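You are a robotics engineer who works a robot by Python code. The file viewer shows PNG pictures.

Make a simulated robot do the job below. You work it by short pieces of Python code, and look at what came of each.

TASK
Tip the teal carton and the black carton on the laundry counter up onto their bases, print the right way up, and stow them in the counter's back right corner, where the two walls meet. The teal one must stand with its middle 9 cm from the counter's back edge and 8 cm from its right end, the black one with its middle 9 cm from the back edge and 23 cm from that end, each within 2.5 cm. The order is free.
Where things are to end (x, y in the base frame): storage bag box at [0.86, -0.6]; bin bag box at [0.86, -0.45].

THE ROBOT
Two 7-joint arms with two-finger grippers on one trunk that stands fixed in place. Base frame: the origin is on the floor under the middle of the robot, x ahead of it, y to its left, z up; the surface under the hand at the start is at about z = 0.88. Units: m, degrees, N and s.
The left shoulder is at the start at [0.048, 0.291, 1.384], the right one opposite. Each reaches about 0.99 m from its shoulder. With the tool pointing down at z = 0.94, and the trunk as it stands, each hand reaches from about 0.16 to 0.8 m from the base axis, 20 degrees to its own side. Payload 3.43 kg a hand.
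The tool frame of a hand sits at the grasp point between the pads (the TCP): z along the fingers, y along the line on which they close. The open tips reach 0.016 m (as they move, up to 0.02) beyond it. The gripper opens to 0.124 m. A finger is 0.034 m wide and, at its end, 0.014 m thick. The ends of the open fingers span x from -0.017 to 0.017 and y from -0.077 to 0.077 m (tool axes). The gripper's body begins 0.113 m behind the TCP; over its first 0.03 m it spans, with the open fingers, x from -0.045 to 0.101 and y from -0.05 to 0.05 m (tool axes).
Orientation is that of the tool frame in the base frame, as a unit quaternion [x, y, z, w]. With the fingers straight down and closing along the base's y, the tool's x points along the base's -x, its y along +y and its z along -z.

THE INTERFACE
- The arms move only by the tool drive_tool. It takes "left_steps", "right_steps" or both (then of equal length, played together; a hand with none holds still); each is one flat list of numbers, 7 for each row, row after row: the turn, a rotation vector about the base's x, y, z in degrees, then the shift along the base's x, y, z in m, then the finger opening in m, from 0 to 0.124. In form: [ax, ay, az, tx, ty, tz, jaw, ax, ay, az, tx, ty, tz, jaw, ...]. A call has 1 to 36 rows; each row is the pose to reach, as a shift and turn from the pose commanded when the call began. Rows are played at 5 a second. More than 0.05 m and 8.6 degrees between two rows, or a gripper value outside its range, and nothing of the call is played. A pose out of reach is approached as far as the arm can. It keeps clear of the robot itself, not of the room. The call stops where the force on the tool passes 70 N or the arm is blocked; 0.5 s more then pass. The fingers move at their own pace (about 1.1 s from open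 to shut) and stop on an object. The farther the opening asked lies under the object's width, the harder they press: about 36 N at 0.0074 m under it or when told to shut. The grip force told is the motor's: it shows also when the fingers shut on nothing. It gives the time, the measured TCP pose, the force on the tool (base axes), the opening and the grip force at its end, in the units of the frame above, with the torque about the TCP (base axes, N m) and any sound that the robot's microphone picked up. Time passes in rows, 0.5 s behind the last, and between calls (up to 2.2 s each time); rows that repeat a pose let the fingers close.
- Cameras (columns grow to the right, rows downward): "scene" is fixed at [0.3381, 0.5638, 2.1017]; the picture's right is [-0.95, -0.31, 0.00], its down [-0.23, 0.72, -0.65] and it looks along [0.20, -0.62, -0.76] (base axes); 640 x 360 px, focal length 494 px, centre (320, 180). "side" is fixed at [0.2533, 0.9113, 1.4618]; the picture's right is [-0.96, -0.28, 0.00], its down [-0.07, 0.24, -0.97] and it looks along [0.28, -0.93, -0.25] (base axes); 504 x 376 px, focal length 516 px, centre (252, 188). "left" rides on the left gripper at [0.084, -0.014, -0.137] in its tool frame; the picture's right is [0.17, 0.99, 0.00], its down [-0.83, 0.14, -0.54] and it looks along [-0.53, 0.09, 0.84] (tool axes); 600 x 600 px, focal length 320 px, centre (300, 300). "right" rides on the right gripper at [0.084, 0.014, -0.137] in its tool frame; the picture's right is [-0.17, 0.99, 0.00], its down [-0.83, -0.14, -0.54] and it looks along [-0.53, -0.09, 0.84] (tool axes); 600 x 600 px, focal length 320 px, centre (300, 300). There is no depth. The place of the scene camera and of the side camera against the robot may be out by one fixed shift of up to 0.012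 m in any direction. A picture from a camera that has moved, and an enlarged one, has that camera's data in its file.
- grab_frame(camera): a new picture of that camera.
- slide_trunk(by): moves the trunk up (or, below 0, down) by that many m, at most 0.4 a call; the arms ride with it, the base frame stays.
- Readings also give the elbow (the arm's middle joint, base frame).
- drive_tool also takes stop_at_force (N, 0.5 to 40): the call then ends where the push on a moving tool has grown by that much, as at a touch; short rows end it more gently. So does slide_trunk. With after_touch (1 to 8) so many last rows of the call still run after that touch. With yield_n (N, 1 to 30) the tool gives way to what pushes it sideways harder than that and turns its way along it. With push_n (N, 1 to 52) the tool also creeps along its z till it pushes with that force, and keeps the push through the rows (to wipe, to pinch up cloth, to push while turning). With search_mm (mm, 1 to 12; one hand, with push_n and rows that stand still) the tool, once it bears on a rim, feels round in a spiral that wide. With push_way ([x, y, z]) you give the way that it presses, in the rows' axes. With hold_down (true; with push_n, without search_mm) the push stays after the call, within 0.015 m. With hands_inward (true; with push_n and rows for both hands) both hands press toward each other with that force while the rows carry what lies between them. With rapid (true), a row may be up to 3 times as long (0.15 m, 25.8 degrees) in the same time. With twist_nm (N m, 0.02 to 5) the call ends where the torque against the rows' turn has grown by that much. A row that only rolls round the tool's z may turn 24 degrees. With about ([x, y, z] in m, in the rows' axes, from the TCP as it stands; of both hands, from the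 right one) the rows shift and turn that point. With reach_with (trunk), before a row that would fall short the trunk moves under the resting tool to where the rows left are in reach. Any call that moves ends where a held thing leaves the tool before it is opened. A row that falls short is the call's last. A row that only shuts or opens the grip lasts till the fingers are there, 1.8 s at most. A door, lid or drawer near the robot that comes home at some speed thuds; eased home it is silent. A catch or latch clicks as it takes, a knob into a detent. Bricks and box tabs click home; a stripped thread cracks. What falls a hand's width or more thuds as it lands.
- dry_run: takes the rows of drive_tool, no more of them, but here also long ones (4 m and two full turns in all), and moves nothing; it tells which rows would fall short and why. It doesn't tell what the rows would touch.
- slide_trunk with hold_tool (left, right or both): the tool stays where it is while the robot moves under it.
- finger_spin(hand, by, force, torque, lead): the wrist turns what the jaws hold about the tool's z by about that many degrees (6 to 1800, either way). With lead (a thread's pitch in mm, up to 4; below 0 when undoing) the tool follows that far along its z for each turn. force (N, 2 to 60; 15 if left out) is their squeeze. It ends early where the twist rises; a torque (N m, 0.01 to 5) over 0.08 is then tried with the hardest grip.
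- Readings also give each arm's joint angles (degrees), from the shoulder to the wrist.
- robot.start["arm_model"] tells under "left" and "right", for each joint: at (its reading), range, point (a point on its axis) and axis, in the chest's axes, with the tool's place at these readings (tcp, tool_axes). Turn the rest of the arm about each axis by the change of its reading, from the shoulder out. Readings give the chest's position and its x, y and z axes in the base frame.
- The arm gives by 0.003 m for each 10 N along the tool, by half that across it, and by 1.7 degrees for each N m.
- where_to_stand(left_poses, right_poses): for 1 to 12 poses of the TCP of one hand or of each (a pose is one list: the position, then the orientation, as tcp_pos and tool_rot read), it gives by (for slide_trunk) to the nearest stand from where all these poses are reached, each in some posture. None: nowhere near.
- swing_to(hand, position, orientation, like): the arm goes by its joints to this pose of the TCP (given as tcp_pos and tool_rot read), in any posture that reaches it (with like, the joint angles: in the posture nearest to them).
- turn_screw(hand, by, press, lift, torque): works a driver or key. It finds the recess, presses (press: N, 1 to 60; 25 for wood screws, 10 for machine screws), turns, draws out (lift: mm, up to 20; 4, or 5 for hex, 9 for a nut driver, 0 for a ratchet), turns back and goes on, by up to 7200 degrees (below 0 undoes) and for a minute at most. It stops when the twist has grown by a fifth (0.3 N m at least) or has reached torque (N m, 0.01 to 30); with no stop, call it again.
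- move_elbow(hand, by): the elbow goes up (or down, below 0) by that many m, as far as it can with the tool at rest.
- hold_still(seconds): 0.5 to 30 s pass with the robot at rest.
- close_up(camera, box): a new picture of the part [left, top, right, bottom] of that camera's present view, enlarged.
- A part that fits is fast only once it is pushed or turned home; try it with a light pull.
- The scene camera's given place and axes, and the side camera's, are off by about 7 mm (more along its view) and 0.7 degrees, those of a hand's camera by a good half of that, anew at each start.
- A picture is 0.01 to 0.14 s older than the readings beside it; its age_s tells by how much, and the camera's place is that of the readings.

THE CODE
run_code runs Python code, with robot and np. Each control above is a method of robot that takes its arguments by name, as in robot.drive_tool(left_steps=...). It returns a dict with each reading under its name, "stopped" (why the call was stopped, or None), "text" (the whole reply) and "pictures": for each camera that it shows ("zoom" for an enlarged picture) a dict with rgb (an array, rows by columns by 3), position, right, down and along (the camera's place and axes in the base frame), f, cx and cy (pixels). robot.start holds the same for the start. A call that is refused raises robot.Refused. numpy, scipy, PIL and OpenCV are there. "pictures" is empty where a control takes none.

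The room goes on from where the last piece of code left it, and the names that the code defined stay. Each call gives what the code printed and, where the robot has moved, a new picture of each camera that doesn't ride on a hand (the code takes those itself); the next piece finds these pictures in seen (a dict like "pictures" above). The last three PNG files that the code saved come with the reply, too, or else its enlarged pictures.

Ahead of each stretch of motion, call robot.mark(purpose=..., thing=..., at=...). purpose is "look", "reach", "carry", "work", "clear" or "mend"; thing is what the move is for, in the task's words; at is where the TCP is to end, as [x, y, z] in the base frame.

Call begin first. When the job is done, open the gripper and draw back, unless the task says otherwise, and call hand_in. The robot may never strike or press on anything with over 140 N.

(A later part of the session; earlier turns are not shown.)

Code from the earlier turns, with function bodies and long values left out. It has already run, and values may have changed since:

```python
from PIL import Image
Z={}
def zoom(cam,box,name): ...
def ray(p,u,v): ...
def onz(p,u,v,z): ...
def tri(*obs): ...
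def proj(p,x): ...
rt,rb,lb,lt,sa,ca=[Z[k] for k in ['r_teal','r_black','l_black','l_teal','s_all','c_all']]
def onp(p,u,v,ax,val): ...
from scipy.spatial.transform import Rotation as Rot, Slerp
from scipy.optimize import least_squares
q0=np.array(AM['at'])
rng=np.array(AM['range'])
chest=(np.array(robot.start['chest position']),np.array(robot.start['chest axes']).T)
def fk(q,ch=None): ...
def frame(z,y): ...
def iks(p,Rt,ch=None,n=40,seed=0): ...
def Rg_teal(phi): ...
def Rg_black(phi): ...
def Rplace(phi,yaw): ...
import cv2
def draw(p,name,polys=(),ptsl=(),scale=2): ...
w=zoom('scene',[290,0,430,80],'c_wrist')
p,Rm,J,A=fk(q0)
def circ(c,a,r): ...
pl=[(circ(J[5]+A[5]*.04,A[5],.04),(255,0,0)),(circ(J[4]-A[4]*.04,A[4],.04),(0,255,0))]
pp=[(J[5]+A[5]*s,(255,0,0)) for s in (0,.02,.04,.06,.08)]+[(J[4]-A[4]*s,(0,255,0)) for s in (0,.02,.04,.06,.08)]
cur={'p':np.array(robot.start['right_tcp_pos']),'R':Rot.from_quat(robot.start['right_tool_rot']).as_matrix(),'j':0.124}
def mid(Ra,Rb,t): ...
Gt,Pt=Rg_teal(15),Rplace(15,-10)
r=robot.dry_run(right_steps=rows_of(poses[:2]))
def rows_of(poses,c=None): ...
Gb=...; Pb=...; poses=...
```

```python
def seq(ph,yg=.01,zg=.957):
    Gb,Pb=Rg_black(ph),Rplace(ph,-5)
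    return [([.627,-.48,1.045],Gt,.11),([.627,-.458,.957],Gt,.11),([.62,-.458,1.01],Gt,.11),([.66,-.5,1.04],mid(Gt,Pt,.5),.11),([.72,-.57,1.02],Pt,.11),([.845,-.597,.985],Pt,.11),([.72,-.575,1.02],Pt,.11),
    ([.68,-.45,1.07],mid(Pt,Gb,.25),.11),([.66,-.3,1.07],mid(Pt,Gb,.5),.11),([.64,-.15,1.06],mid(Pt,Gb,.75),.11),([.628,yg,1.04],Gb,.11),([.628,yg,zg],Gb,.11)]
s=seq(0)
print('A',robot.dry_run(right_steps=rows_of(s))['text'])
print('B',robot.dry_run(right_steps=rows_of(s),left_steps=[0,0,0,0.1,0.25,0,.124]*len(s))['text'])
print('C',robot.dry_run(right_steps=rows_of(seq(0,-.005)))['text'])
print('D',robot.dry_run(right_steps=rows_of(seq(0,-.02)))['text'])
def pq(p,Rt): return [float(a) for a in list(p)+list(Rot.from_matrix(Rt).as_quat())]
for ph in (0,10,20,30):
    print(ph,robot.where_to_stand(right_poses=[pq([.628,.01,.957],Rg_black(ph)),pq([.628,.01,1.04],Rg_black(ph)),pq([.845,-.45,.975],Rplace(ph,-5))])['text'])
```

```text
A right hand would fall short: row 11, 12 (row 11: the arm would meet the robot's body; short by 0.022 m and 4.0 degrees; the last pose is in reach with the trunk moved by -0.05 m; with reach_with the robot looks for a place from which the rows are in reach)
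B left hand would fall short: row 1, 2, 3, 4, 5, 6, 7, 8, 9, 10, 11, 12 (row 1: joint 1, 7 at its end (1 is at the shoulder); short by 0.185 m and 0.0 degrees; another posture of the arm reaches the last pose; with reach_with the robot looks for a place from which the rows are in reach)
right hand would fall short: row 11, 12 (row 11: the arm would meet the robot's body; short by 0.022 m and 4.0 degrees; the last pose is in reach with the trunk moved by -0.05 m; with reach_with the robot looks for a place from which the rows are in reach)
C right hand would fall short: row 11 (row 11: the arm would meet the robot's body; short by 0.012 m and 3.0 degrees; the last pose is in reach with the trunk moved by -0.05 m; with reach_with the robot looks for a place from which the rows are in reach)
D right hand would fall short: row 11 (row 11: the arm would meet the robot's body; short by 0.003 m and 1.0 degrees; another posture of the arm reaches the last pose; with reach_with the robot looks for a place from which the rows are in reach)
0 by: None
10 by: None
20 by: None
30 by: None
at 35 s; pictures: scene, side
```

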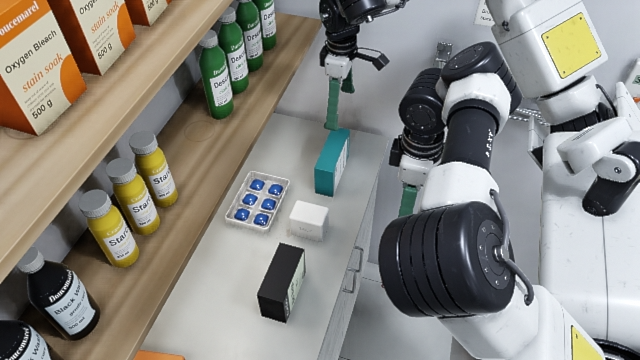

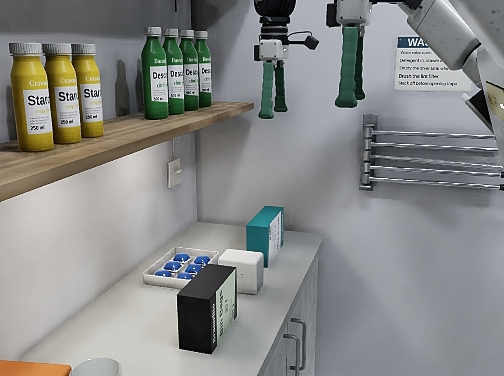

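```python
for ph in (-10,-5,0,10):
    for p in ([.628,.0,.957],[.628,.0,1.03],[.628,-.04,1.03]):
        print(ph,p,robot.where_to_stand(right_poses=[pq(p,Rg_black(ph))])['text'])
    print(ph,'place',robot.where_to_stand(right_poses=[pq([.845,-.45,.975],Rplace(ph,-5))])['text'])
```

```text
-10 [0.628, 0.0, 0.957] by: -0.2
-10 [0.628, 0.0, 1.03] by: -0.2
-10 [0.628, -0.04, 1.03] by: -0.1
-10 place by: -0.2
-5 [0.628, 0.0, 0.957] by: -0.2
-5 [0.628, 0.0, 1.03] by: -0.2
-5 [0.628, -0.04, 1.03] by: -0.1
-5 place by: -0.2
0 [0.628, 0.0, 0.957] by: -0.3
0 [0.628, 0.0, 1.03] by: 0.0
0 [0.628, -0.04, 1.03] by: -0.2
0 place by: -0.2
10 [0.628, 0.0, 0.957] by: 0.0
10 [0.628, 0.0, 1.03] by: None
10 [0.628, -0.04, 1.03] by: None
10 place by: -0.1
at 43 s; pictures: scene, side
```

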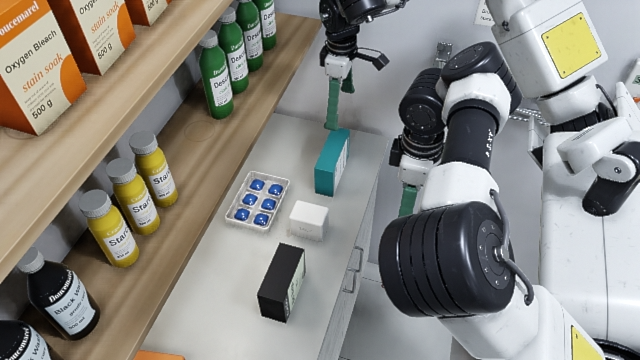

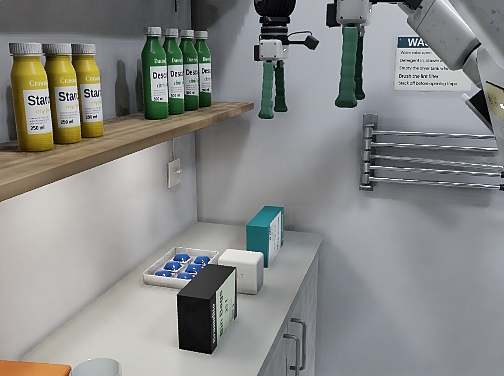

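```python
for dz in (-.1,-.2):
    ch=(chest[0]+[0,0,dz],chest[1])
    for name,p,Rt in [('pre_t',[.627,-.48,1.045],Rg_teal(15)),('gt',[.627,-.458,.957],Rg_teal(15)),('midt',[.72,-.57,1.02],Rplace(15,-10)),('pt',[.845,-.597,.985],Rplace(15,-10)),('gb',[.628,.01,.957],Rg_black(0)),('gb_up',[.628,.01,1.04],Rg_black(0))]:
        print(dz,name)
        so=iks(np.array(p),Rt,ch,n=14)
        for q in sorted(so,key=lambda q:q[2]):
            if q[2]<0: print('  ',q.round(0),fk(q,ch)[2][3].round(3),fk(q,ch)[2][4].round(3))
```

```text
-0.1 pre_t
   [ 126.   42. -117.   54.  -83.   34.   11.] [ 0.342 -0.528  1.364] [ 0.619 -0.518  1.357]
   [ 126.   42. -116.   54.  -84.   33.   11.] [ 0.342 -0.528  1.363] [ 0.619 -0.519  1.358]
   [ 126.   42. -116.   54.  -84.   33.   10.] [ 0.342 -0.528  1.363] [ 0.619 -0.519  1.358]
   [ 126.   42. -116.   54.  -84.   33.   10.] [ 0.342 -0.528  1.362] [ 0.619 -0.519  1.358]
-0.1 gt
   [ 131.   39. -147.   69.  -45.   43.   37.] [ 0.345 -0.519  1.38 ] [ 0.594 -0.494  1.262]
   [ 119.   44. -117.   61.  -71.   31.   20.] [ 0.344 -0.536  1.325] [ 0.613 -0.502  1.27 ]
   [ 115.   44. -108.   58.  -77.   25.   16.] [ 0.345 -0.537  1.308] [ 0.618 -0.508  1.272]
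   [ 112.   44. -100.   56.  -82.   21.   13.] [ 0.346 -0.537  1.295] [ 0.621 -0.514  1.273]
   [110.  44. -96.  55. -83.  19.  11.] [ 0.346 -0.536  1.289] [ 0.622 -0.517  1.274]
   [110.  44. -96.  55. -84.  18.  11.] [ 0.346 -0.536  1.288] [ 0.622 -0.517  1.274]
-0.1 midt
   [ 122.   65. -147.   97.   24.  -37.  -76.] [ 0.231 -0.63   1.302] [ 0.421 -0.565  1.111]
   [ 122.   65. -146.   97.   24.  -37.  -76.] [ 0.23  -0.631  1.301] [ 0.421 -0.565  1.111]
   [  91.   72. -103.   97.   16.  -34.  -90.] [ 0.188 -0.647  1.234] [ 0.416 -0.562  1.101]
   [  31.   49.   -8.   97.   -8.  -33. -126.] [ 0.137 -0.579  1.043] [ 0.41  -0.551  1.077]
   [  31.   46.   -4.   97.  -10.  -33. -129.] [ 0.137 -0.566  1.028] [ 0.41  -0.55   1.074]
   [  31.   42.   -0.   97.  -12.  -33. -133.] [ 0.139 -0.55   1.013] [ 0.41  -0.548  1.072]
-0.1 pt
   [ 110.   45. -145.   62.   19.  -25.  -54.] [ 0.334 -0.55   1.266] [ 0.543 -0.572  1.087]
   [ 84.  53. -89.  62.   9. -19. -89.] [ 0.281 -0.58   1.179] [ 0.535 -0.568  1.069]
   [ 80.  53. -81.  62.   7. -18. -94.] [ 0.276 -0.579  1.166] [ 0.535 -0.567  1.067]
   [ 77.  53. -75.  63.   6. -18. -97.] [ 0.273 -0.577  1.156] [ 0.534 -0.567  1.065]
   [  57.   42.  -27.   63.   -6.  -18. -130.] [ 0.257 -0.535  1.069] [ 0.532 -0.561  1.053]
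   [  53.   32.   -6.   62.  -12.  -20. -148.] [ 0.263 -0.493  1.034] [ 0.532 -0.557  1.046]
-0.1 gb
   [ 115.  -13. -112.   43.  -79.   21. -123.] [ 0.415 -0.173  1.315] [0.604 0.026 1.277]
   [ 115.  -13. -110.   42.  -80.   20. -124.] [ 0.415 -0.173  1.313] [0.605 0.026 1.277]
   [ 113.  -13. -105.   39.  -83.   15. -127.] [ 0.415 -0.171  1.304] [0.611 0.023 1.279]
-0.1 gb_up
   [ 125.  -14. -115.   44.  -81.   32. -123.] [ 0.404 -0.169  1.373] [0.593 0.033 1.353]
   [ 124.  -14. -114.   44.  -82.   31. -123.] [ 0.404 -0.169  1.371] [0.594 0.033 1.354]
   [ 124.  -14. -114.   43.  -82.   30. -124.] [ 0.405 -0.168  1.37 ] [0.594 0.033 1.354]
   [ 124.  -14. -113.   43.  -83.   29. -124.] [ 0.405 -0.168  1.368] [0.596 0.032 1.355]
   [ 123.  -14. -112.   42.  -84.   28. -125.] [ 0.405 -0.168  1.366] [0.597 0.032 1.356]
-0.2 pre_t
   [ 143.   34. -144.   55.  -76.   57.   14.] [ 0.334 -0.488  1.352] [ 0.611 -0.492  1.341]
   [ 140.   34. -138.   50.  -84.   53.    8.] [ 0.342 -0.488  1.339] [ 0.618 -0.495  1.345]
   [ 140.   34. -138.   50.  -84.   53.    8.] [ 0.342 -0.488  1.339] [ 0.618 -0.495  1.345]
   [ 140.   34. -138.   50.  -84.   53.    8.] [ 0.342 -0.488  1.339] [ 0.618 -0.495  1.345]
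   [ 140.   34. -138.   50.  -84.   53.    8.] [ 0.342 -0.488  1.339] [ 0.618 -0.495  1.345]
-0.2 gt
   [ 128.   42. -117.   59.  -82.   34.   16.] [ 0.34  -0.527  1.274] [ 0.615 -0.497  1.269]
   [ 127.   42. -115.   58.  -84.   33.   15.] [ 0.341 -0.527  1.27 ] [ 0.616 -0.499  1.27 ]
   [ 127.   42. -115.   58.  -84.   33.   15.] [ 0.341 -0.527  1.27 ] [ 0.616 -0.499  1.27 ]
   [ 127.   42. -115.   58.  -84.   32.   15.] [ 0.341 -0.527  1.27 ] [ 0.616 -0.499  1.27 ]
   [ 127.   42. -114.   58.  -84.   32.   15.] [ 0.341 -0.527  1.27 ] [ 0.616 -0.499  1.27 ]
-0.2 midt
   [ 141.   70. -147.  103.    6.  -36.  -73.] [ 0.189 -0.646  1.24 ] [ 0.421 -0.563  1.114]
   [ 105.   77. -100.  104.   -2.  -36.  -84.] [ 0.166 -0.658  1.171] [ 0.418 -0.564  1.105]
   [ 89.  77. -81. 103.  -5. -36. -87.] [ 0.161 -0.658  1.149] [ 0.418 -0.565  1.103]
   [ 62.  74. -48. 103. -10. -37. -94.] [ 0.154 -0.653  1.105] [ 0.416 -0.565  1.097]
   [ 50.  69. -31. 103. -13. -37. -99.] [ 0.152 -0.645  1.071] [ 0.416 -0.565  1.093]
   [  50.   69.  -30.  103.  -14.  -37. -100.] [ 0.151 -0.644  1.068] [ 0.416 -0.565  1.092]
-0.2 pt
   [ 125.   50. -145.   72.    9.  -24.  -57.] [ 0.307 -0.573  1.232] [ 0.542 -0.571  1.085]
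   [ 99.  59. -96.  72.  -1. -22. -84.] [ 0.271 -0.603  1.142] [ 0.537 -0.574  1.071]
   [ 91.  59. -84.  72.  -3. -23. -90.] [ 0.266 -0.603  1.121] [ 0.536 -0.574  1.068]
   [  66.   50.  -34.   71.  -13.  -26. -118.] [ 0.258 -0.573  1.025] [ 0.534 -0.573  1.052]
   [  63.   47.  -27.   71.  -15.  -27. -123.] [ 0.259 -0.562  1.009] [ 0.533 -0.573  1.048]
   [  58.   34.   -1.   71.  -20.  -32. -146.] [ 0.276 -0.502  0.955] [ 0.534 -0.566  1.032]
-0.2 gb
   [ 126.  -15. -116.   43.  -82.   34. -124.] [ 0.4   -0.165  1.283] [0.591 0.035 1.269]
   [ 126.  -15. -115.   43.  -83.   33. -124.] [ 0.401 -0.165  1.281] [0.592 0.035 1.269]
   [ 126.  -15. -115.   43.  -83.   33. -124.] [ 0.401 -0.165  1.281] [0.592 0.035 1.269]
-0.2 gb_up
   [ 136.  -20. -130.   39.  -81.   54. -126.] [ 0.371 -0.138  1.331] [0.576 0.049 1.332]
at 43 s; pictures: none, as the robot has not moved
```

```python
zoom('side',[350,100,504,215],'s_rack')
zoom('scene',[420,30,600,140],'c_rack')
```

```text
s_rack (376, 504, 3) {'position': array([0.2533, 0.9113, 1.4618]), 'right': array([-0.9587, -0.2844,  0.    ]), 'down': array([-0.072 ,  0.2428, -0.9674]), 'along': array([ 0.2752, -0.9274, -0.2532]), 'f': 1688.8, 'cx': -319.9, 'cy': 287.7, 'age_s': 0.081}
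c_rack (360, 640, 3) {'position': array([0.3381, 0.5638, 2.1017]), 'right': array([-0.9518, -0.3069,  0.    ]), 'down': array([-0.2337,  0.7247, -0.6482]), 'along': array([ 0.1989, -0.6169, -0.7615]), 'f': 1618.5, 'cx': -301.8, 'cy': 490.9, 'age_s': 0.062}
at 47 s; pictures: s_rack.png, c_rack.png
```

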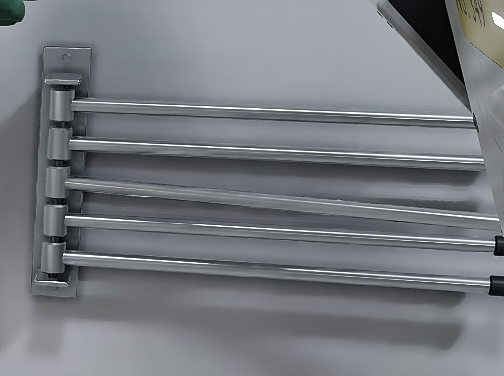

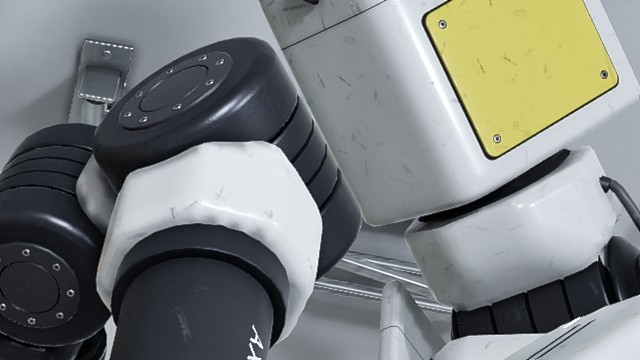

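```python
sr,cr=Z['s_rack'],Z['c_rack']
print('plate top',tri((sr,44,46),(cr,83,39)),tri((sr,91,48),(cr,133,48)), onp(cr,83,39,1,-.68),onp(sr,44,46,1,-.68))
for (a,b) in [((61,105),(472,121)),((59,144),(483,163)),((57,183),(497,223)),((55,220),(495,245)),((53,257),(490,285))]:
    h=onp(sr,*a,1,-.655);e=onz(sr,*b,h[2]);print(h,e,np.degrees(np.arctan2(e[1]-h[1],h[0]-e[0])))
for z in (1.224,1.186,1.148,1.11,1.072):
    print(z,[onz(cr,u,v,z)[:2] for u,v in [(345,255),(420,272),(345,260),(425,285),(315,283),(382,293)]])
```

```text
plate top (array([ 0.3846, -0.6993,  1.2807]), [0.0071, 0.0071]) (array([ 0.3415, -0.7   ,  1.2801]), [0.0067, 0.0067]) [ 0.3909 -0.68    1.2924] [ 0.376  -0.68    1.2834]
[ 0.356  -0.655   1.2332] [ 0.0109 -0.661   1.2332] -0.989623177662026
[ 0.3558 -0.655   1.1973] [-0.0018 -0.6611  1.1973] -0.9848778823288634
[ 0.3556 -0.655   1.1609] [-0.0053 -0.5841  1.1609] 11.11524376830234
[ 0.3555 -0.655   1.126 ] [-0.0191 -0.6604  1.126 ] -0.8298523748387978
[ 0.3554 -0.655   1.0908] [-0.0187 -0.6577  1.0908] -0.4198744453018234
1.224 [array([ 0.1441, -0.5483]), array([ 0.0855, -0.5457]), array([ 0.1438, -0.5421]), array([ 0.0812, -0.5309]), array([ 0.1649, -0.5063]), array([ 0.1134, -0.5106])]
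1.186 [array([ 0.1357, -0.5965]), array([ 0.0745, -0.5937]), array([ 0.1354, -0.5899]), array([ 0.07  , -0.5783]), array([ 0.1574, -0.5527]), array([ 0.1037, -0.5572])]
1.148 [array([ 0.1273, -0.6446]), array([ 0.0636, -0.6418]), array([ 0.1269, -0.6378]), array([ 0.0589, -0.6257]), array([ 0.1499, -0.599 ]), array([ 0.094 , -0.6037])]
1.11 [array([ 0.1189, -0.6928]), array([ 0.0526, -0.6898]), array([ 0.1185, -0.6857]), array([ 0.0478, -0.6731]), array([ 0.1425, -0.6453]), array([ 0.0842, -0.6502])]
1.072 [array([ 0.1105, -0.7409]), array([ 0.0417, -0.7378]), array([ 0.1101, -0.7336]), array([ 0.0367, -0.7205]), array([ 0.135 , -0.6917]), array([ 0.0745, -0.6967])]
at 47 s; pictures: none, as the robot has not moved
```

```python
from scipy.interpolate import PchipInterpolator, CubicSpline
from scipy.optimize import minimize
OBS={'counter':([.49,-.68,0],[.95,1,.88]),'rwall':([-1,-1,0],[1,-.68,2.5]),'bwall':([.95,-1,0],[1.2,1,2.5]),'shelf':([.712,-.68,1.285],[.95,1,1.312]),
'shelf2':([.712,-.68,1.58],[.95,1,1.70]),'bottles':([.745,-.5,1.31],[.95,1,1.55]),'salt':([.578,-.258,.88],[.682,-.182,.982]),'tray':([.72,-.366,.88],[.88,-.162,.918]),'switch':([.915,-.565,1.04],[.95,-.475,1.135]),
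'teal':([.598,-.543,.88],[.657,-.354,1.003]),'black':([.595,-.083,.88],[.664,.077,1.002])}
def bd(x,b): 
    lo,hi=np.array(b[0]),np.array(b[1]);d=np.maximum(lo-x,x-hi)
    return np.linalg.norm(np.maximum(d,0),axis=-1)+np.minimum(d.max(axis=-1),0)
def hand_pts(j):
    H=[]
    for s in(-1,1):
        for z in np.linspace(.013,-.11,8):
            for x in(-.011,.011): H.append([x,s*(j/2+.008),z,.008])
    for x in(-.035,0,.025):
        for y in(-.04,0,.04):
            for z in(-.123,-.15): H.append([x,y,z,.011])
    H+=[[.088,.014,-.146,.022],[.055,.01,-.15,.015],[0,0,-.18,.04],[0,0,-.245,.056]]
    return np.array(H)
def box_pts(b):
    g=[np.linspace(b[0][i],b[1][i],5) for i in range(3)]
    return np.array(np.meshgrid(*g)).reshape(3,-1).T
def clear(poses,skip=(),held=None):
    res={}
    for k,(p,Rt,j) in enumerate(poses):
        H=hand_pts(j);X=H[:,:3]@Rt.T+p
        for n,b in OBS.items():
            if n in skip: continue
            d=(bd(X,b)-H[:,3]).min()
            if d<res.get('hand-'+n,(9,))[0]: res['hand-'+n]=(round(float(d),3),k)
            if held is not None:
                d=bd(held@Rt.T+p,b).min()
                if d<res.get('held-'+n,(9,))[0]: res['held-'+n]=(round(float(d),3),k)
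    return {k:v for k,v in res.items() if v[0]<.07}
def track(poses,q,ch=None,worst=True):
    out=[]
    for p,Rt,j in poses:
        f=lambda q:(lambda a:np.r_[a[0]-p,0.2*Rot.from_matrix(a[1]@Rt.T).as_rotvec()])(fk(q,ch))
        qp=np.clip(q,rng[:,0]+.01,rng[:,1]-.01)
        s=least_squares(lambda q:np.r_[f(q),2e-5*(q-qp)],qp,bounds=(rng[:,0],rng[:,1]));q=s.x
        Jn=fk(q,ch)[2]
        sh_,w_=Jn[1],Jn[4];u=(w_-sh_)/np.linalg.norm(w_-sh_);c=sh_+u*((Jn[3]-sh_)@u);r_=np.linalg.norm(Jn[3]-c)
        wy=c[1]-r_*np.sqrt(1-u[1]**2)
        out.append((q,Jn[3],wy,bd(Jn[4],OBS['shelf'])-.057,np.linalg.norm(f(q))))
    return out
def show(tr,step=2):
    for k,(q,e,wy,ds,er) in enumerate(tr):
        if k%step==0 or k==len(tr)-1: print(k,q.round(0),'elb',e.round(3),'worst y %.3f shelf %.3f err %.4f'%(wy,ds,er))
def ease(t): t=np.clip(t,0,1); return t*t*(3-2*t)
def bez(cp,t):
    cp=[np.array(c,float) for c in cp]
    while len(cp)>1: cp=[a*(1-t)+b*t for a,b in zip(cp,cp[1:])]
    return cp[0]
def steps(poses,c=None):
    c=c or cur;ps=[(c['p'],c['R'],0)]+list(poses)
    return max(np.linalg.norm(np.array(a[0])-b[0]) for a,b in zip(ps,ps[1:])).round(4),max(np.degrees(Rot.from_matrix(a[1]@b[1].T).magnitude()) for a,b in zip(ps,ps[1:])).round(2)
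Gt=Rg_teal(15);gt=np.array([.627,-.458,.955]);pre=gt-Gt[:,2]*.095
N=19
reach=[(bez([cur['p'],[.575,-.37,1.25],[.605,-.485,1.13],pre],ease(t)),mid(cur['R'],Gt,ease(t)),.124-.02*ease(t)) for t in np.arange(1,N+1)/N]
print(steps(reach),clear(reach));tr=track(reach,q0);show(tr)
down=[(pre+(gt-pre)*ease(t),Gt,.104) for t in np.arange(1,7)/6]
print(clear(down));tr2=track(down,tr[-1][0]);show(tr2,5)
held=(box_pts(OBS['teal'])-gt)@Gt
Pt=Rplace(15,-15);cen=held.mean(0);pt=np.array([.86,-.60,.88+.0945])-Pt@cen;print(pt)
N=26
carry=[(bez([gt,gt+[0,0,.10],[.68,-.50,1.05],[.80,-.59,1.04],pt+[0,0,.04],pt+[0,0,.012]],ease(t)),mid(Gt,Pt,ease((t-.1)/.8)),.058) for t in np.arange(1,N+1)/N]
print(steps(carry,{'p':gt,'R':Gt}),clear(carry,['teal'],held));tr3=track(carry,tr2[-1][0]);show(tr3)
print([round(float((held@Rt.T+p)[:,2].min()-.88),3) for p,Rt,j in carry])
print(robot.dry_run(right_steps=rows_of(reach+down))['text'])
```

```text
(np.float64(0.0302), np.float64(7.18)) {'hand-rwall': (0.053, 18), 'hand-shelf': (0.029, 18), 'hand-teal': (0.033, 18)}
0 [ 154.   25. -125.   84.  -83.   41.  137.] elb [ 0.312 -0.431  1.628] worst y -0.459 shelf 0.307 err 0.0000
2 [ 154.   28. -126.   86.  -81.   40.  133.] elb [ 0.309 -0.448  1.622] worst y -0.476 shelf 0.297 err 0.0000
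4 [ 153.   32. -128.   89.  -77.   37.  123.] elb [ 0.304 -0.475  1.607] worst y -0.504 shelf 0.277 err 0.0000
6 [ 151.   37. -132.   90.  -72.   34.  109.] elb [ 0.298 -0.504  1.587] worst y -0.535 shelf 0.245 err 0.0000
8 [ 149.   41. -136.   88.  -66.   33.   92.] elb [ 0.296 -0.527  1.562] worst y -0.560 shelf 0.205 err 0.0000
10 [ 145.   43. -141.   83.  -59.   34.   73.] elb [ 0.301 -0.538  1.538] worst y -0.574 shelf 0.162 err 0.0000
12 [ 140.   43. -145.   77.  -53.   37.   57.] elb [ 0.314 -0.538  1.515] worst y -0.577 shelf 0.121 err 0.0000
14 [ 135.   42. -147.   71.  -48.   41.   45.] elb [ 0.329 -0.532  1.492] worst y -0.572 shelf 0.091 err 0.0000
16 [ 131.   40. -147.   67.  -46.   44.   37.] elb [ 0.341 -0.526  1.474] worst y -0.564 shelf 0.072 err 0.0000
18 [ 129.   40. -147.   65.  -46.   44.   34.] elb [ 0.345 -0.523  1.468] worst y -0.561 shelf 0.065 err 0.0000
{'hand-counter': (0.052, 5), 'hand-rwall': (0.054, 0), 'hand-shelf': (0.029, 0), 'hand-teal': (0.022, 1)}
0 [ 128.   40. -147.   65.  -45.   44.   34.] elb [ 0.346 -0.523  1.464] worst y -0.560 shelf 0.063 err 0.0000
5 [ 118.   38. -143.   63.  -39.   39.   37.] elb [ 0.363 -0.513  1.41 ] worst y -0.547 shelf 0.060 err 0.0000
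[ 0.8468 -0.597   0.984 ]
(np.float64(0.0242), np.float64(8.03)) {'hand-counter': (0.054, 0), 'held-counter': (0.002, 0), 'hand-rwall': (0.035, 22), 'held-rwall': (0.016, 16), 'held-bwall': (0.023, 25), 'hand-shelf': (0.038, 7), 'held-tray': (0.047, 7), 'hand-switch': (0.044, 20), 'held-switch': (0.022, 22)}
0 [ 118.   38. -143.   63.  -39.   39.   37.] elb [ 0.363 -0.513  1.412] worst y -0.547 shelf 0.060 err 0.0000
2 [ 120.   38. -144.   64.  -40.   39.   37.] elb [ 0.361 -0.515  1.422] worst y -0.549 shelf 0.058 err 0.0000
4 [ 124.   39. -145.   68.  -41.   36.   35.] elb [ 0.356 -0.516  1.443] worst y -0.554 shelf 0.061 err 0.0000
6 [ 128.   39. -144.   72.  -44.   29.   31.] elb [ 0.351 -0.518  1.462] worst y -0.557 shelf 0.066 err 0.0000
8 [ 130.   39. -145.   75.  -44.   19.   25.] elb [ 0.349 -0.515  1.475] worst y -0.557 shelf 0.072 err 0.0000
10 [ 131.   38. -147.   76.  -41.    7.   19.] elb [ 0.351 -0.511  1.478] worst y -0.557 shelf 0.073 err 0.0000
12 [ 128.   38. -147.   75.  -36.   -6.    8.] elb [ 0.355 -0.512  1.463] worst y -0.557 shelf 0.072 err 0.0000
14 [ 123.   38. -147.   72.  -27.  -18.   -5.] elb [ 0.358 -0.516  1.436] worst y -0.559 shelf 0.076 err 0.0000
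16 [ 116.   39. -147.   68.  -13.  -26.  -19.] elb [ 0.359 -0.519  1.4  ] worst y -0.559 shelf 0.095 err 0.0000
18 [ 109.   39. -147.   61.    2.  -30.  -32.] elb [ 0.359 -0.518  1.361] worst y -0.555 shelf 0.128 err 0.0000
20 [ 103.   38. -147.   54.   13.  -31.  -40.] elb [ 0.359 -0.512  1.325] worst y -0.546 shelf 0.160 err 0.0000
22 [  99.   37. -147.   49.   18.  -31.  -43.] elb [ 0.358 -0.506  1.304] worst y -0.537 shelf 0.178 err 0.0000
24 [  98.   36. -147.   48.   18.  -30.  -43.] elb [ 0.359 -0.504  1.299] worst y -0.534 shelf 0.181 err 0.0000
25 [  98.   36. -147.   48.   18.  -30.  -43.] elb [ 0.359 -0.503  1.298] worst y -0.533 shelf 0.182 err 0.0000
[0.002, 0.008, 0.017, 0.026, 0.033, 0.039, 0.043, 0.044, 0.043, 0.041, 0.037, 0.033, 0.029, 0.026, 0.023, 0.022, 0.021, 0.02, 0.02, 0.02, 0.02, 0.019, 0.017, 0.014, 0.013, 0.012]
every row is in reach
at 50 s; pictures: scene, side
```

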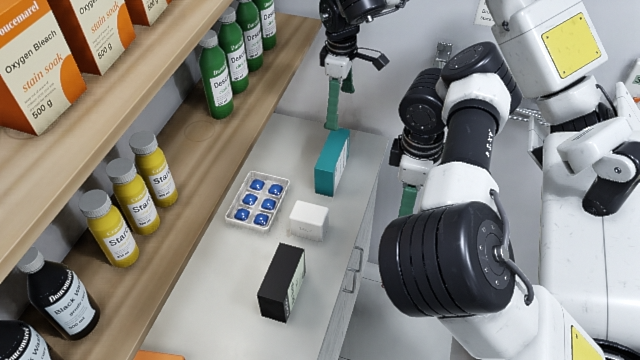

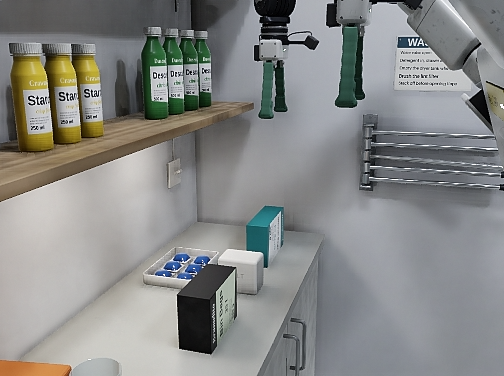

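```python
def go(poses,**kw):
    r=robot.drive_tool(right_steps=rows_of(poses),**kw)
    print('\n'.join(l for l in r['text'].split('\n') if not l.startswith('left_')))
    if r['stopped'] is None:
        cur.update(p=np.array(poses[-1][0]),R=poses[-1][1],j=poses[-1][2])
    else:
        cur.update(p=np.array(r['right_tcp_pos']),R=Rot.from_quat(r['right_tool_rot']).as_matrix())
    print('err',np.array(r['right_tcp_pos'])-poses[-1][0],(Rot.from_quat(r['right_tool_rot'])*Rot.from_matrix(poses[-1][1]).inv()).as_rotvec(degrees=True))
    return r
def snap(cam,name):
    p=robot.grab_frame(camera=cam)['pictures'][cam];Z[name]=p;Image.fromarray(p['rgb']).save(name+'.png');return p
def edges(b):
    lo,hi=b;V=lambda i,j,k:[(lo,hi)[i][0],(lo,hi)[j][1],(lo,hi)[k][2]]
    return [[V(0,0,k),V(1,0,k),V(1,1,k),V(0,1,k),V(0,0,k)] for k in(0,1)]+[[V(i,j,0),V(i,j,1)] for i in(0,1) for j in(0,1)]
robot.mark(purpose='reach',thing='teal carton',at=[float(a) for a in gt])
r=go(reach)
h=snap('right','h1')
draw(h,'h1o.png',[(e,(255,0,0)) for e in edges(OBS['teal'])],scale=1.5)
```

```text
time: 54.9
right_tcp_pos: [0.6264, -0.4846, 1.0472]
right_tool_rot: [-0.701, 0.702, 0.091, 0.094]
right_wrist_force: [0.2, 0.1, 0.3]
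right_ft_torque: [-0.02, 0.03, -0.02]
right_finger_gap: 0.1039
right_gripper_force: 0.1
right_joint angles: [121.2, 43.4, -125.4, 59.2, -65.8, 35.6, 19.1]
right_elbow: [0.3455, -0.5373, 1.4301]
right joints allow a turn about the tool's z of: [160.0, -200.0]
trunk travel left (down, up): [-0.531, 0.06]
chest position: [0.0287, 0.0011, 1.3899]
chest axes: [[0.9478, 0.0, -0.3189], [0.0, 1.0, -0.0002], [0.3189, 0.0002, 0.9478]]
err [-0.0006 -0.002   0.0004] [ 0.0234 -0.2303 -0.112 ]
at 56 s; pictures: scene, side, h1.png, h1o.png
```

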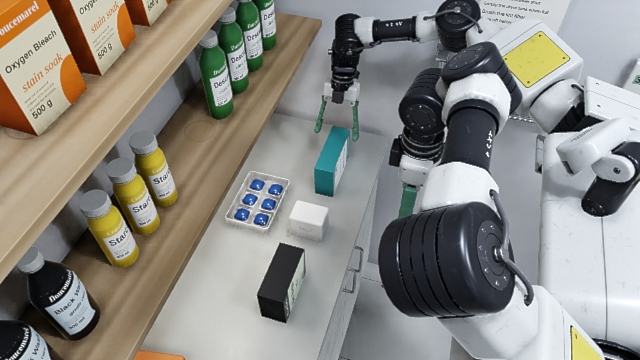

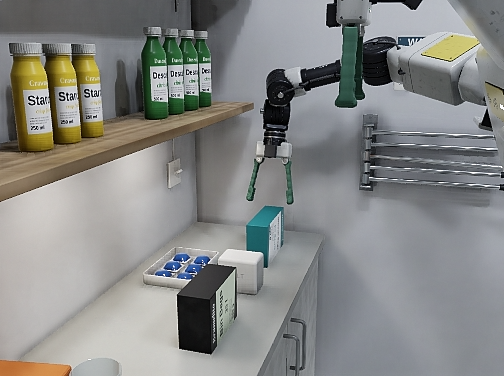

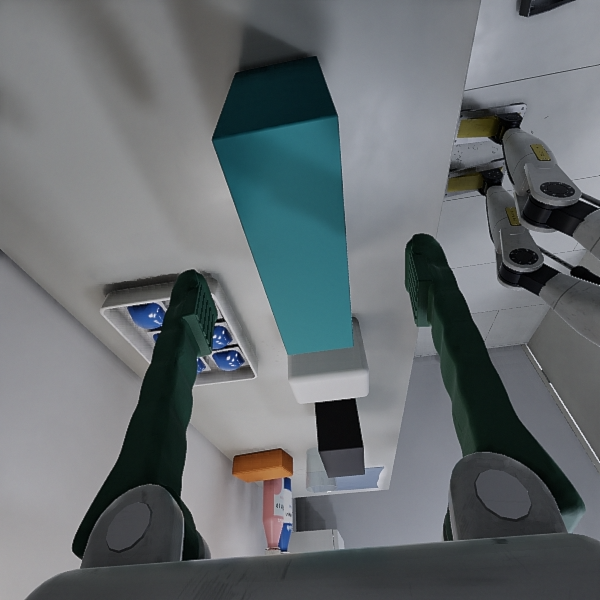

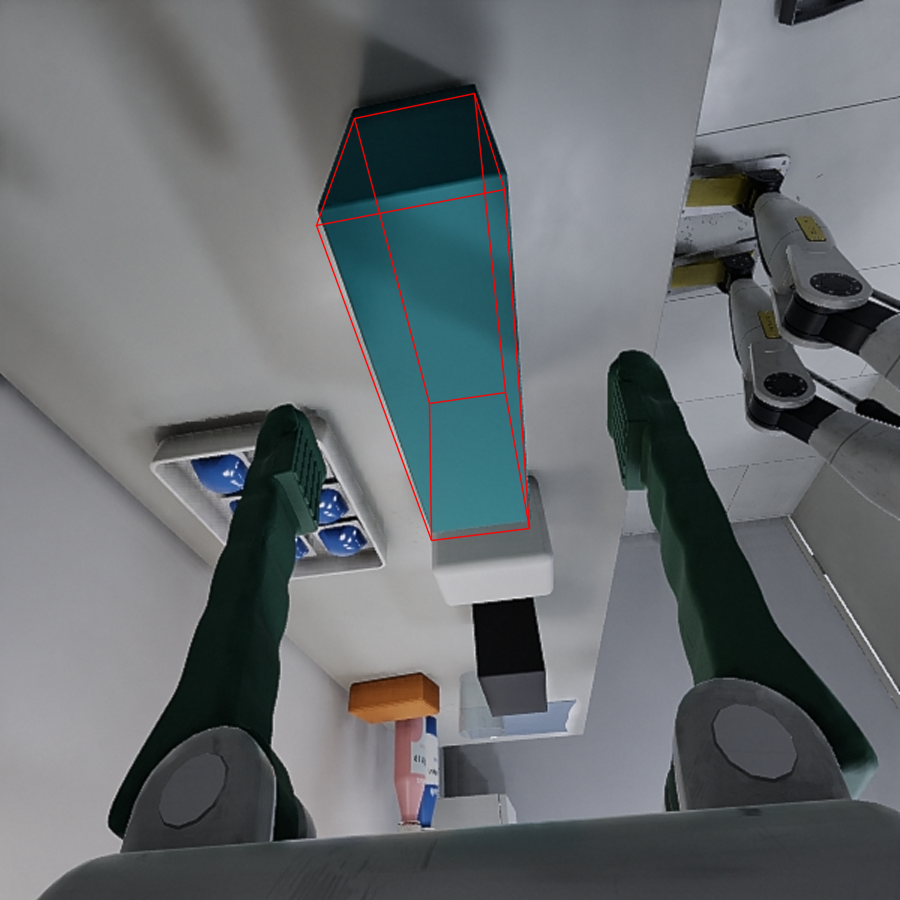

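```python
def corner(b,i,j,k):
    cx,cy,t,l,w,yaw=b;v=Rot.from_euler('z',yaw).apply([(i-.5)*t,(j-.5)*l,0]);return np.array([cx+v[0],cy+v[1],.88+k*w])
def fit(obs,b0):
    def f(b):
        o=[]
        for p,uv,c in obs:
            X=corner(b,*c);o+=list((proj(p,X)-uv)/p['f'])
        return o
    s=least_squares(f,b0);return s.x,np.abs(s.fun).max()
ob_h=[(h,(212,140),(1,0,1)),(h,(339,114),(0,0,1)),(h,(288,355),(1,1,1)),(h,(353,347),(0,1,1)),(h,(236,72),(1,0,0)),(h,(317,56),(0,0,0))]
ob_r=[(rt,(491,251),(0,1,1)),(rt,(522,387),(1,1,1)),(rt,(514,184),(0,1,0)),(rt,(540,302),(1,1,0)),(rt,(153,248),(0,0,0)),(rt,(50,327),(0,0,1)),(rt,(108,454),(1,0,1))]
for o in(ob_h,ob_r,ob_h+ob_r): print(fit(o,[.627,-.45,.058,.19,.122,0]))
print('back edge',onz(h,0,252,.88),onz(h,130,371,.88),onz(h,228,459,.88),'front',onz(h,481,0,.88),onz(h,440,230,.88))
OBS['teal']=([.598,-.546,.88],[.656,-.357,1.001])
gt=np.array([.627,-.460,.953])
held=(box_pts(OBS['teal'])-gt)@Gt
Pt=Rplace(15,-15);cen=held.mean(0);pt=np.array([.858,-.598,.88+.0945])-Pt@cen;print(pt)
N=27
carry=[(bez([gt,gt+[0,0,.10],[.68,-.48,1.055],[.76,-.53,1.05],pt+[-.03,.008,.045],pt+[0,0,.014]],ease(t)),mid(Gt,Pt,ease((t-.06)/.76)),.058) for t in np.arange(1,N+1)/N]
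print(steps(carry,{'p':gt,'R':Gt}),clear(carry,['teal'],held));tr3=track(carry,np.array(r['right_joint angles']));show(tr3)
print([round(float((held@Rt.T+p)[:,2].min()-.88),3) for p,Rt,j in carry])
print([round(float((held@Rt.T+p)[:,1].min()+.68),3) for p,Rt,j in carry])
down=[(cur['p']+(gt-cur['p'])*ease(t),Gt,.104-.016*t) for t in np.arange(1,7)/6]
print(robot.dry_run(right_steps=rows_of(down+carry))['text'])
```

```text
(array([ 0.6262, -0.4523,  0.0591,  0.1884,  0.1203, -0.0018]), np.float64(0.003140665338476254))
(array([ 0.6308, -0.4518,  0.0595,  0.1897,  0.1187,  0.0005]), np.float64(0.001395362791872785))
(array([ 0.6271, -0.4517,  0.0591,  0.1895,  0.1199, -0.0073]), np.float64(0.00816037769595052))
back edge [ 0.9491 -0.4365  0.88  ] [ 0.951  -0.1839  0.88  ] [0.9499 0.3042 0.88  ] front [ 0.4887 -0.5574  0.88  ] [ 0.4863 -0.3759  0.88  ]
[ 0.8459 -0.5948  0.983 ]
(np.float64(0.0199), np.float64(8.15)) {'hand-counter': (0.052, 0), 'held-counter': (0.002, 0), 'hand-rwall': (0.038, 26), 'held-rwall': (0.038, 25), 'held-bwall': (0.026, 26), 'hand-shelf': (0.052, 5), 'held-tray': (0.048, 8), 'hand-switch': (0.049, 25), 'held-switch': (0.015, 21)}
0 [ 110.   41. -123.   57.  -57.   32.   22.] elb [ 0.357 -0.523  1.376] worst y -0.534 shelf 0.046 err 0.0000
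2 [ 112.   42. -123.   60.  -58.   30.   23.] elb [ 0.353 -0.527  1.387] worst y -0.539 shelf 0.046 err 0.0000
4 [ 116.   44. -123.   67.  -59.   23.   23.] elb [ 0.345 -0.537  1.407] worst y -0.550 shelf 0.056 err 0.0000
6 [ 121.   45. -124.   75.  -58.   13.   21.] elb [ 0.336 -0.544  1.427] worst y -0.559 shelf 0.072 err 0.0000
8 [ 124.   45. -127.   82.  -56.    1.   18.] elb [ 0.332 -0.546  1.442] worst y -0.564 shelf 0.089 err 0.0000
10 [ 125.   45. -130.   87.  -52.  -13.   12.] elb [ 0.33  -0.546  1.448] worst y -0.568 shelf 0.101 err 0.0000
12 [ 125.   45. -135.   89.  -43.  -26.    1.] elb [ 0.331 -0.547  1.443] worst y -0.574 shelf 0.111 err 0.0000
14 [ 123.   45. -141.   87.  -26.  -36.  -13.] elb [ 0.334 -0.546  1.431] worst y -0.582 shelf 0.121 err 0.0000
16 [ 118.   44. -147.   81.   -6.  -40.  -29.] elb [ 0.339 -0.543  1.406] worst y -0.585 shelf 0.140 err 0.0000
18 [ 110.   43. -147.   72.   10.  -39.  -43.] elb [ 0.342 -0.541  1.367] worst y -0.578 shelf 0.164 err 0.0000
20 [ 104.   41. -147.   62.   18.  -36.  -48.] elb [ 0.348 -0.529  1.334] worst y -0.564 shelf 0.180 err 0.0000
22 [ 101.   39. -147.   54.   19.  -33.  -46.] elb [ 0.353 -0.517  1.315] worst y -0.549 shelf 0.181 err 0.0000
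24 [  99.   37. -146.   50.   18.  -31.  -45.] elb [ 0.356 -0.509  1.303] worst y -0.539 shelf 0.182 err 0.0000
26 [  98.   37. -146.   49.   18.  -30.  -44.] elb [ 0.357 -0.506  1.299] worst y -0.535 shelf 0.182 err 0.0000
[0.002, 0.007, 0.014, 0.02, 0.026, 0.031, 0.034, 0.036, 0.037, 0.037, 0.036, 0.035, 0.035, 0.034, 0.034, 0.035, 0.035, 0.035, 0.035, 0.033, 0.031, 0.027, 0.023, 0.019, 0.016, 0.015, 0.014]
[0.134, 0.134, 0.132, 0.129, 0.124, 0.118, 0.111, 0.104, 0.096, 0.089, 0.082, 0.076, 0.07, 0.066, 0.062, 0.059, 0.057, 0.055, 0.053, 0.051, 0.048, 0.045, 0.042, 0.04, 0.039, 0.038, 0.038]
every row is in reach
at 59 s; pictures: scene, side
```

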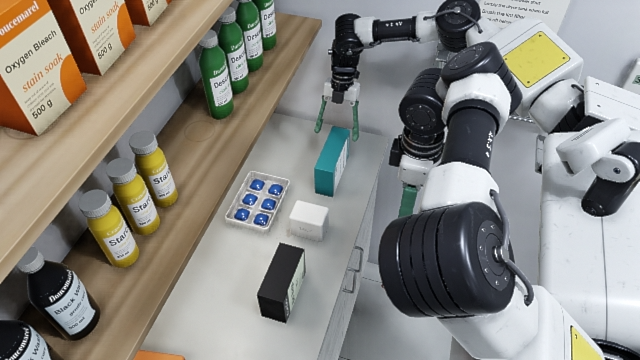

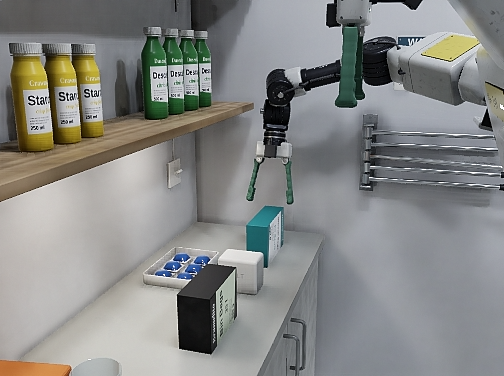

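```python
r=go(down+[(gt,Gt,.048)])
h=snap('right','h2')
zoom('side',[200,150,340,290],'s2');
```

```text
time: 64.3
right_tcp_pos: [0.6279, -0.4619, 0.9553]
right_tool_rot: [0.701, -0.7, -0.094, -0.093]
right_wrist_force: [0.4, 1.1, -0.1]
right_ft_torque: [-0.09, -0.02, -0.04]
right_finger_gap: 0.0599
right_gripper_force: 35.8
right_joint angles: [109.9, 41.0, -122.0, 56.4, -58.1, 31.6, 21.7]
right_elbow: [0.3606, -0.5252, 1.3721]
right joints allow a turn about the tool's z of: [170.0, -210.0]
trunk travel left (down, up): [-0.531, 0.06]
chest position: [0.029, 0.0008, 1.3899]
chest axes: [[0.9477, 0.0, -0.3191], [0.0, 1.0, 0.0], [0.3191, 0.0, 0.9477]]
err [ 0.0009 -0.0019  0.0023] [0.2054 0.0698 0.091 ]
s2 (376, 504, 3) {'position': array([0.2533, 0.9113, 1.4618]), 'right': array([-0.9587, -0.2844,  0.    ]), 'down': array([-0.072 ,  0.2428, -0.9674]), 'along': array([ 0.2752, -0.9274, -0.2532]), 'f': 1387.2, 'cx': 203.7, 'cy': 102.1, 'age_s': 0.087}
at 66 s; pictures: scene, side, h2.png, s2.png
```

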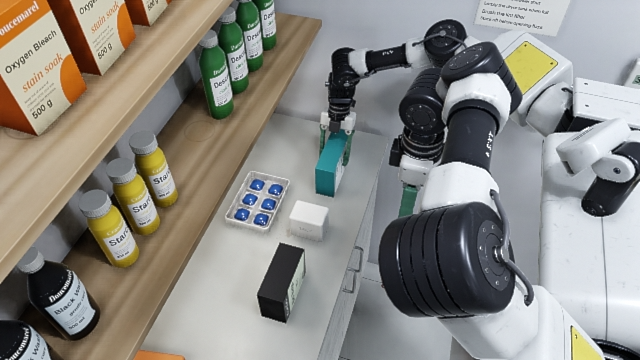

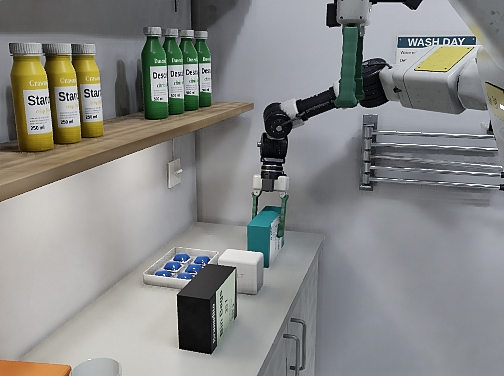

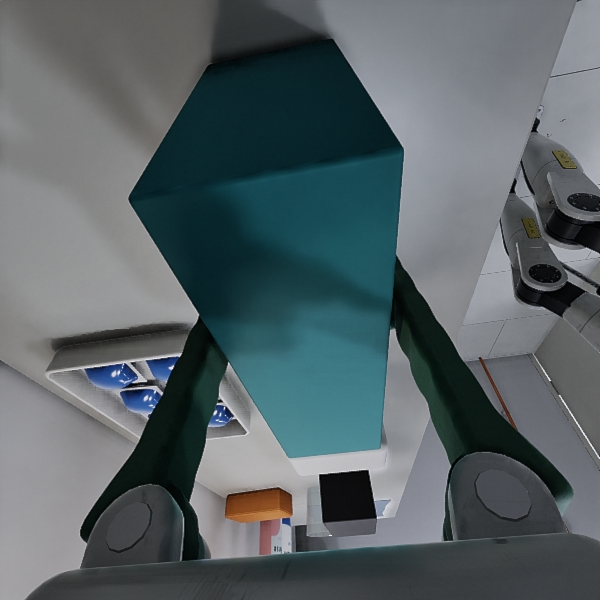

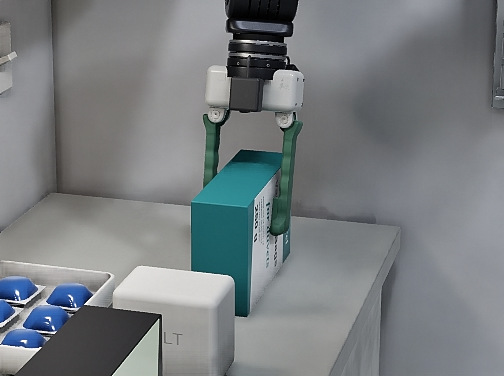

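```python
h2=Z['h2']
ob2=[(h2,(128,199),(1,0,1)),(h2,(404,148),(0,0,1)),(h2,(288,458),(1,1,1)),(h2,(381,449),(0,1,1)),(h2,(209,64),(1,0,0)),(h2,(333,39),(0,0,0))]
print(fit(ob2,[.627,-.45,.058,.19,.122,0]),fit(ob2+ob_h,[.627,-.45,.058,.19,.122,0]))
OBS.pop('switch',None);OBS['plate']=([.938,-.565,1.04],[.95,-.475,1.135]);OBS['toggle']=([.915,-.535,1.075],[.95,-.505,1.105])
OBS['teal']=([.598,-.547,.88],[.658,-.357,1.0])
pm=np.array(r['right_tcp_pos']);Rm_=Rot.from_quat(r['right_tool_rot']).as_matrix()
held=(box_pts(OBS['teal'])-pm)@Rm_
Pt=Rot.from_euler('z',75,degrees=True).as_matrix()@Rot.from_euler('x',-90,degrees=True).as_matrix()@Rm_
cen=held.mean(0);pt=np.array([.859,-.598,.88+.095])-Pt@cen;print(pt,Pt)
N=27
carry=[(bez([gt,gt+[0,0,.10],[.70,-.48,1.055],[.80,-.535,1.05],pt+[-.015,.004,.045],pt+[0,0,.014]],ease(t)),mid(Gt,Pt,ease((t-.06)/.84)),.048) for t in np.arange(1,N+1)/N]
print(steps(carry),clear(carry,['teal'],held));tr3=track(carry,np.array(r['right_joint angles']));show(tr3)
print([round(float((held@Rt.T+p)[:,2].min()-.88),3) for p,Rt,j in carry])
print([round(float((held@Rt.T+p)[:,1].min()+.68),3) for p,Rt,j in carry])
print(robot.dry_run(right_steps=rows_of(carry))['text'])
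```

```text
(array([ 0.6236, -0.4545,  0.0586,  0.1865,  0.1201, -0.0004]), np.float64(0.0031439797812000906)) (array([ 0.6244, -0.4521,  0.0595,  0.1902,  0.1191, -0.0021]), np.float64(0.012701299413393952))
[ 0.8442 -0.5941  0.9849] [[ 0.2537 -0.26    0.9317]
 [-0.0667 -0.9656 -0.2513]
 [ 0.965   0.0016 -0.2623]]
(np.float64(0.0209), np.float64(7.37)) {'hand-counter': (0.052, 0), 'held-counter': (-0.001, 0), 'hand-rwall': (0.043, 26), 'held-rwall': (0.037, 19), 'held-bwall': (0.025, 26), 'hand-shelf': (0.044, 7), 'held-tray': (0.038, 8), 'held-plate': (0.024, 26), 'held-toggle': (0.046, 23)}
0 [ 110.   41. -122.   57.  -58.   31.   22.] elb [ 0.357 -0.523  1.374] worst y -0.534 shelf 0.045 err 0.0000
2 [ 112.   42. -122.   59.  -59.   30.   22.] elb [ 0.354 -0.527  1.384] worst y -0.538 shelf 0.045 err 0.0000
4 [ 115.   43. -122.   65.  -60.   25.   22.] elb [ 0.347 -0.534  1.403] worst y -0.546 shelf 0.051 err 0.0000
6 [ 119.   44. -123.   70.  -60.   17.   20.] elb [ 0.343 -0.538  1.422] worst y -0.551 shelf 0.061 err 0.0000
8 [ 122.   43. -125.   75.  -58.    7.   17.] elb [ 0.342 -0.536  1.437] worst y -0.552 shelf 0.069 err 0.0000
10 [ 123.   43. -128.   77.  -54.   -3.   12.] elb [ 0.344 -0.532  1.443] worst y -0.551 shelf 0.073 err 0.0000
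12 [ 123.   42. -131.   78.  -46.  -14.    4.] elb [ 0.347 -0.528  1.44 ] worst y -0.552 shelf 0.073 err 0.0000
14 [ 121.   41. -136.   77.  -35.  -23.   -7.] elb [ 0.35  -0.527  1.429] worst y -0.556 shelf 0.078 err 0.0000
16 [ 118.   40. -143.   74.  -19.  -29.  -18.] elb [ 0.355 -0.524  1.411] worst y -0.561 shelf 0.092 err 0.0000
18 [ 113.   40. -147.   68.   -3.  -33.  -29.] elb [ 0.357 -0.522  1.383] worst y -0.562 shelf 0.120 err 0.0000
20 [ 107.   39. -147.   61.    9.  -33.  -40.] elb [ 0.356 -0.521  1.347] worst y -0.557 shelf 0.151 err 0.0000
22 [ 102.   38. -147.   54.   16.  -32.  -44.] elb [ 0.356 -0.515  1.32 ] worst y -0.548 shelf 0.172 err 0.0000
24 [  99.   37. -147.   51.   18.  -31.  -44.] elb [ 0.357 -0.509  1.307] worst y -0.541 shelf 0.179 err 0.0000
26 [  99.   37. -147.   50.   18.  -31.  -44.] elb [ 0.358 -0.507  1.304] worst y -0.538 shelf 0.180 err 0.0000
[-0.001, 0.005, 0.012, 0.019, 0.025, 0.031, 0.035, 0.038, 0.039, 0.039, 0.037, 0.036, 0.034, 0.032, 0.03, 0.028, 0.028, 0.027, 0.026, 0.026, 0.025, 0.023, 0.022, 0.019, 0.016, 0.015, 0.014]
[0.135, 0.134, 0.133, 0.13, 0.126, 0.12, 0.113, 0.105, 0.097, 0.088, 0.079, 0.071, 0.063, 0.055, 0.049, 0.044, 0.04, 0.038, 0.037, 0.037, 0.037, 0.038, 0.039, 0.039, 0.038, 0.038, 0.037]
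every row is in reach
at 69 s; pictures: scene, side
```

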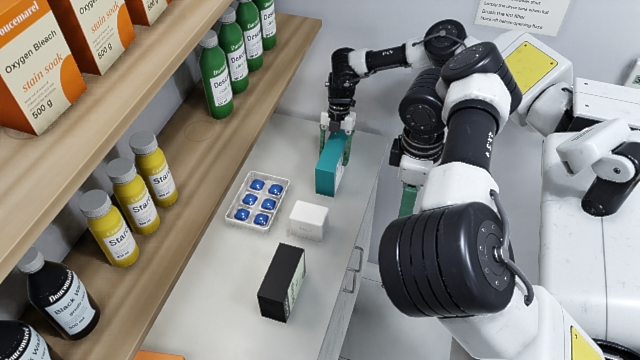

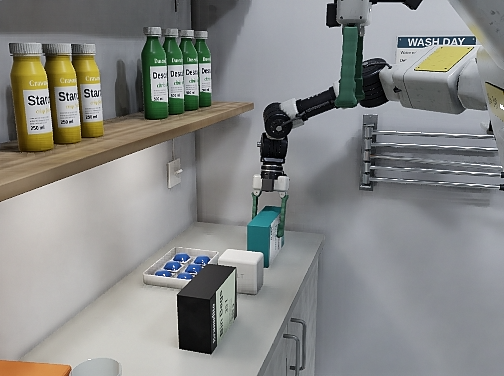

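```python
robot.mark(purpose='carry',thing='teal carton',at=[float(a) for a in pt])
r=go(carry)
h3=snap('right','h3')
zoom('side',[140,120,320,270],'s3');zoom('scene',[220,40,420,180],'c3');
```

```text
time: 75.2
right_tcp_pos: [0.8433, -0.5953, 0.9983]
right_tool_rot: [0.788, -0.106, 0.601, 0.081]
right_wrist_force: [-0.6, 0.3, -1.9]
right_ft_torque: [0.01, 0.02, -0.03]
right_finger_gap: 0.0599
right_gripper_force: 35.9
right_joint angles: [90.2, 42.1, -121.9, 49.7, 17.8, -26.0, -64.2]
right_elbow: [0.331, -0.5277, 1.2736]
right joints allow a turn about the tool's z of: [360.0, -120.0]
trunk travel left (down, up): [-0.531, 0.06]
chest position: [0.029, -0.0006, 1.3906]
chest axes: [[0.9486, 0.0001, -0.3166], [0.0, 1.0, 0.0002], [0.3166, -0.0002, 0.9486]]
err [-0.0009 -0.0012 -0.0006] [ 0.108   0.1033 -0.2638]
s3 (376, 504, 3) {'position': array([0.2533, 0.9113, 1.4618]), 'right': array([-0.9587, -0.2844,  0.    ]), 'down': array([-0.072 ,  0.2428, -0.9674]), 'along': array([ 0.2752, -0.9274, -0.2532]), 'f': 1294.8, 'cx': 307.1, 'cy': 170.5, 'age_s': 0.095}
c3 (360, 640, 3) {'position': array([0.3381, 0.5638, 2.1017]), 'right': array([-0.9518, -0.3069,  0.    ]), 'down': array([-0.2337,  0.7247, -0.6482]), 'along': array([ 0.1989, -0.6169, -0.7615]), 'f': 1271.7, 'cx': 320.0, 'cy': 360.0, 'age_s': 0.086}
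at 77 s; pictures: scene, side, h3.png, s3.png, c3.png
```

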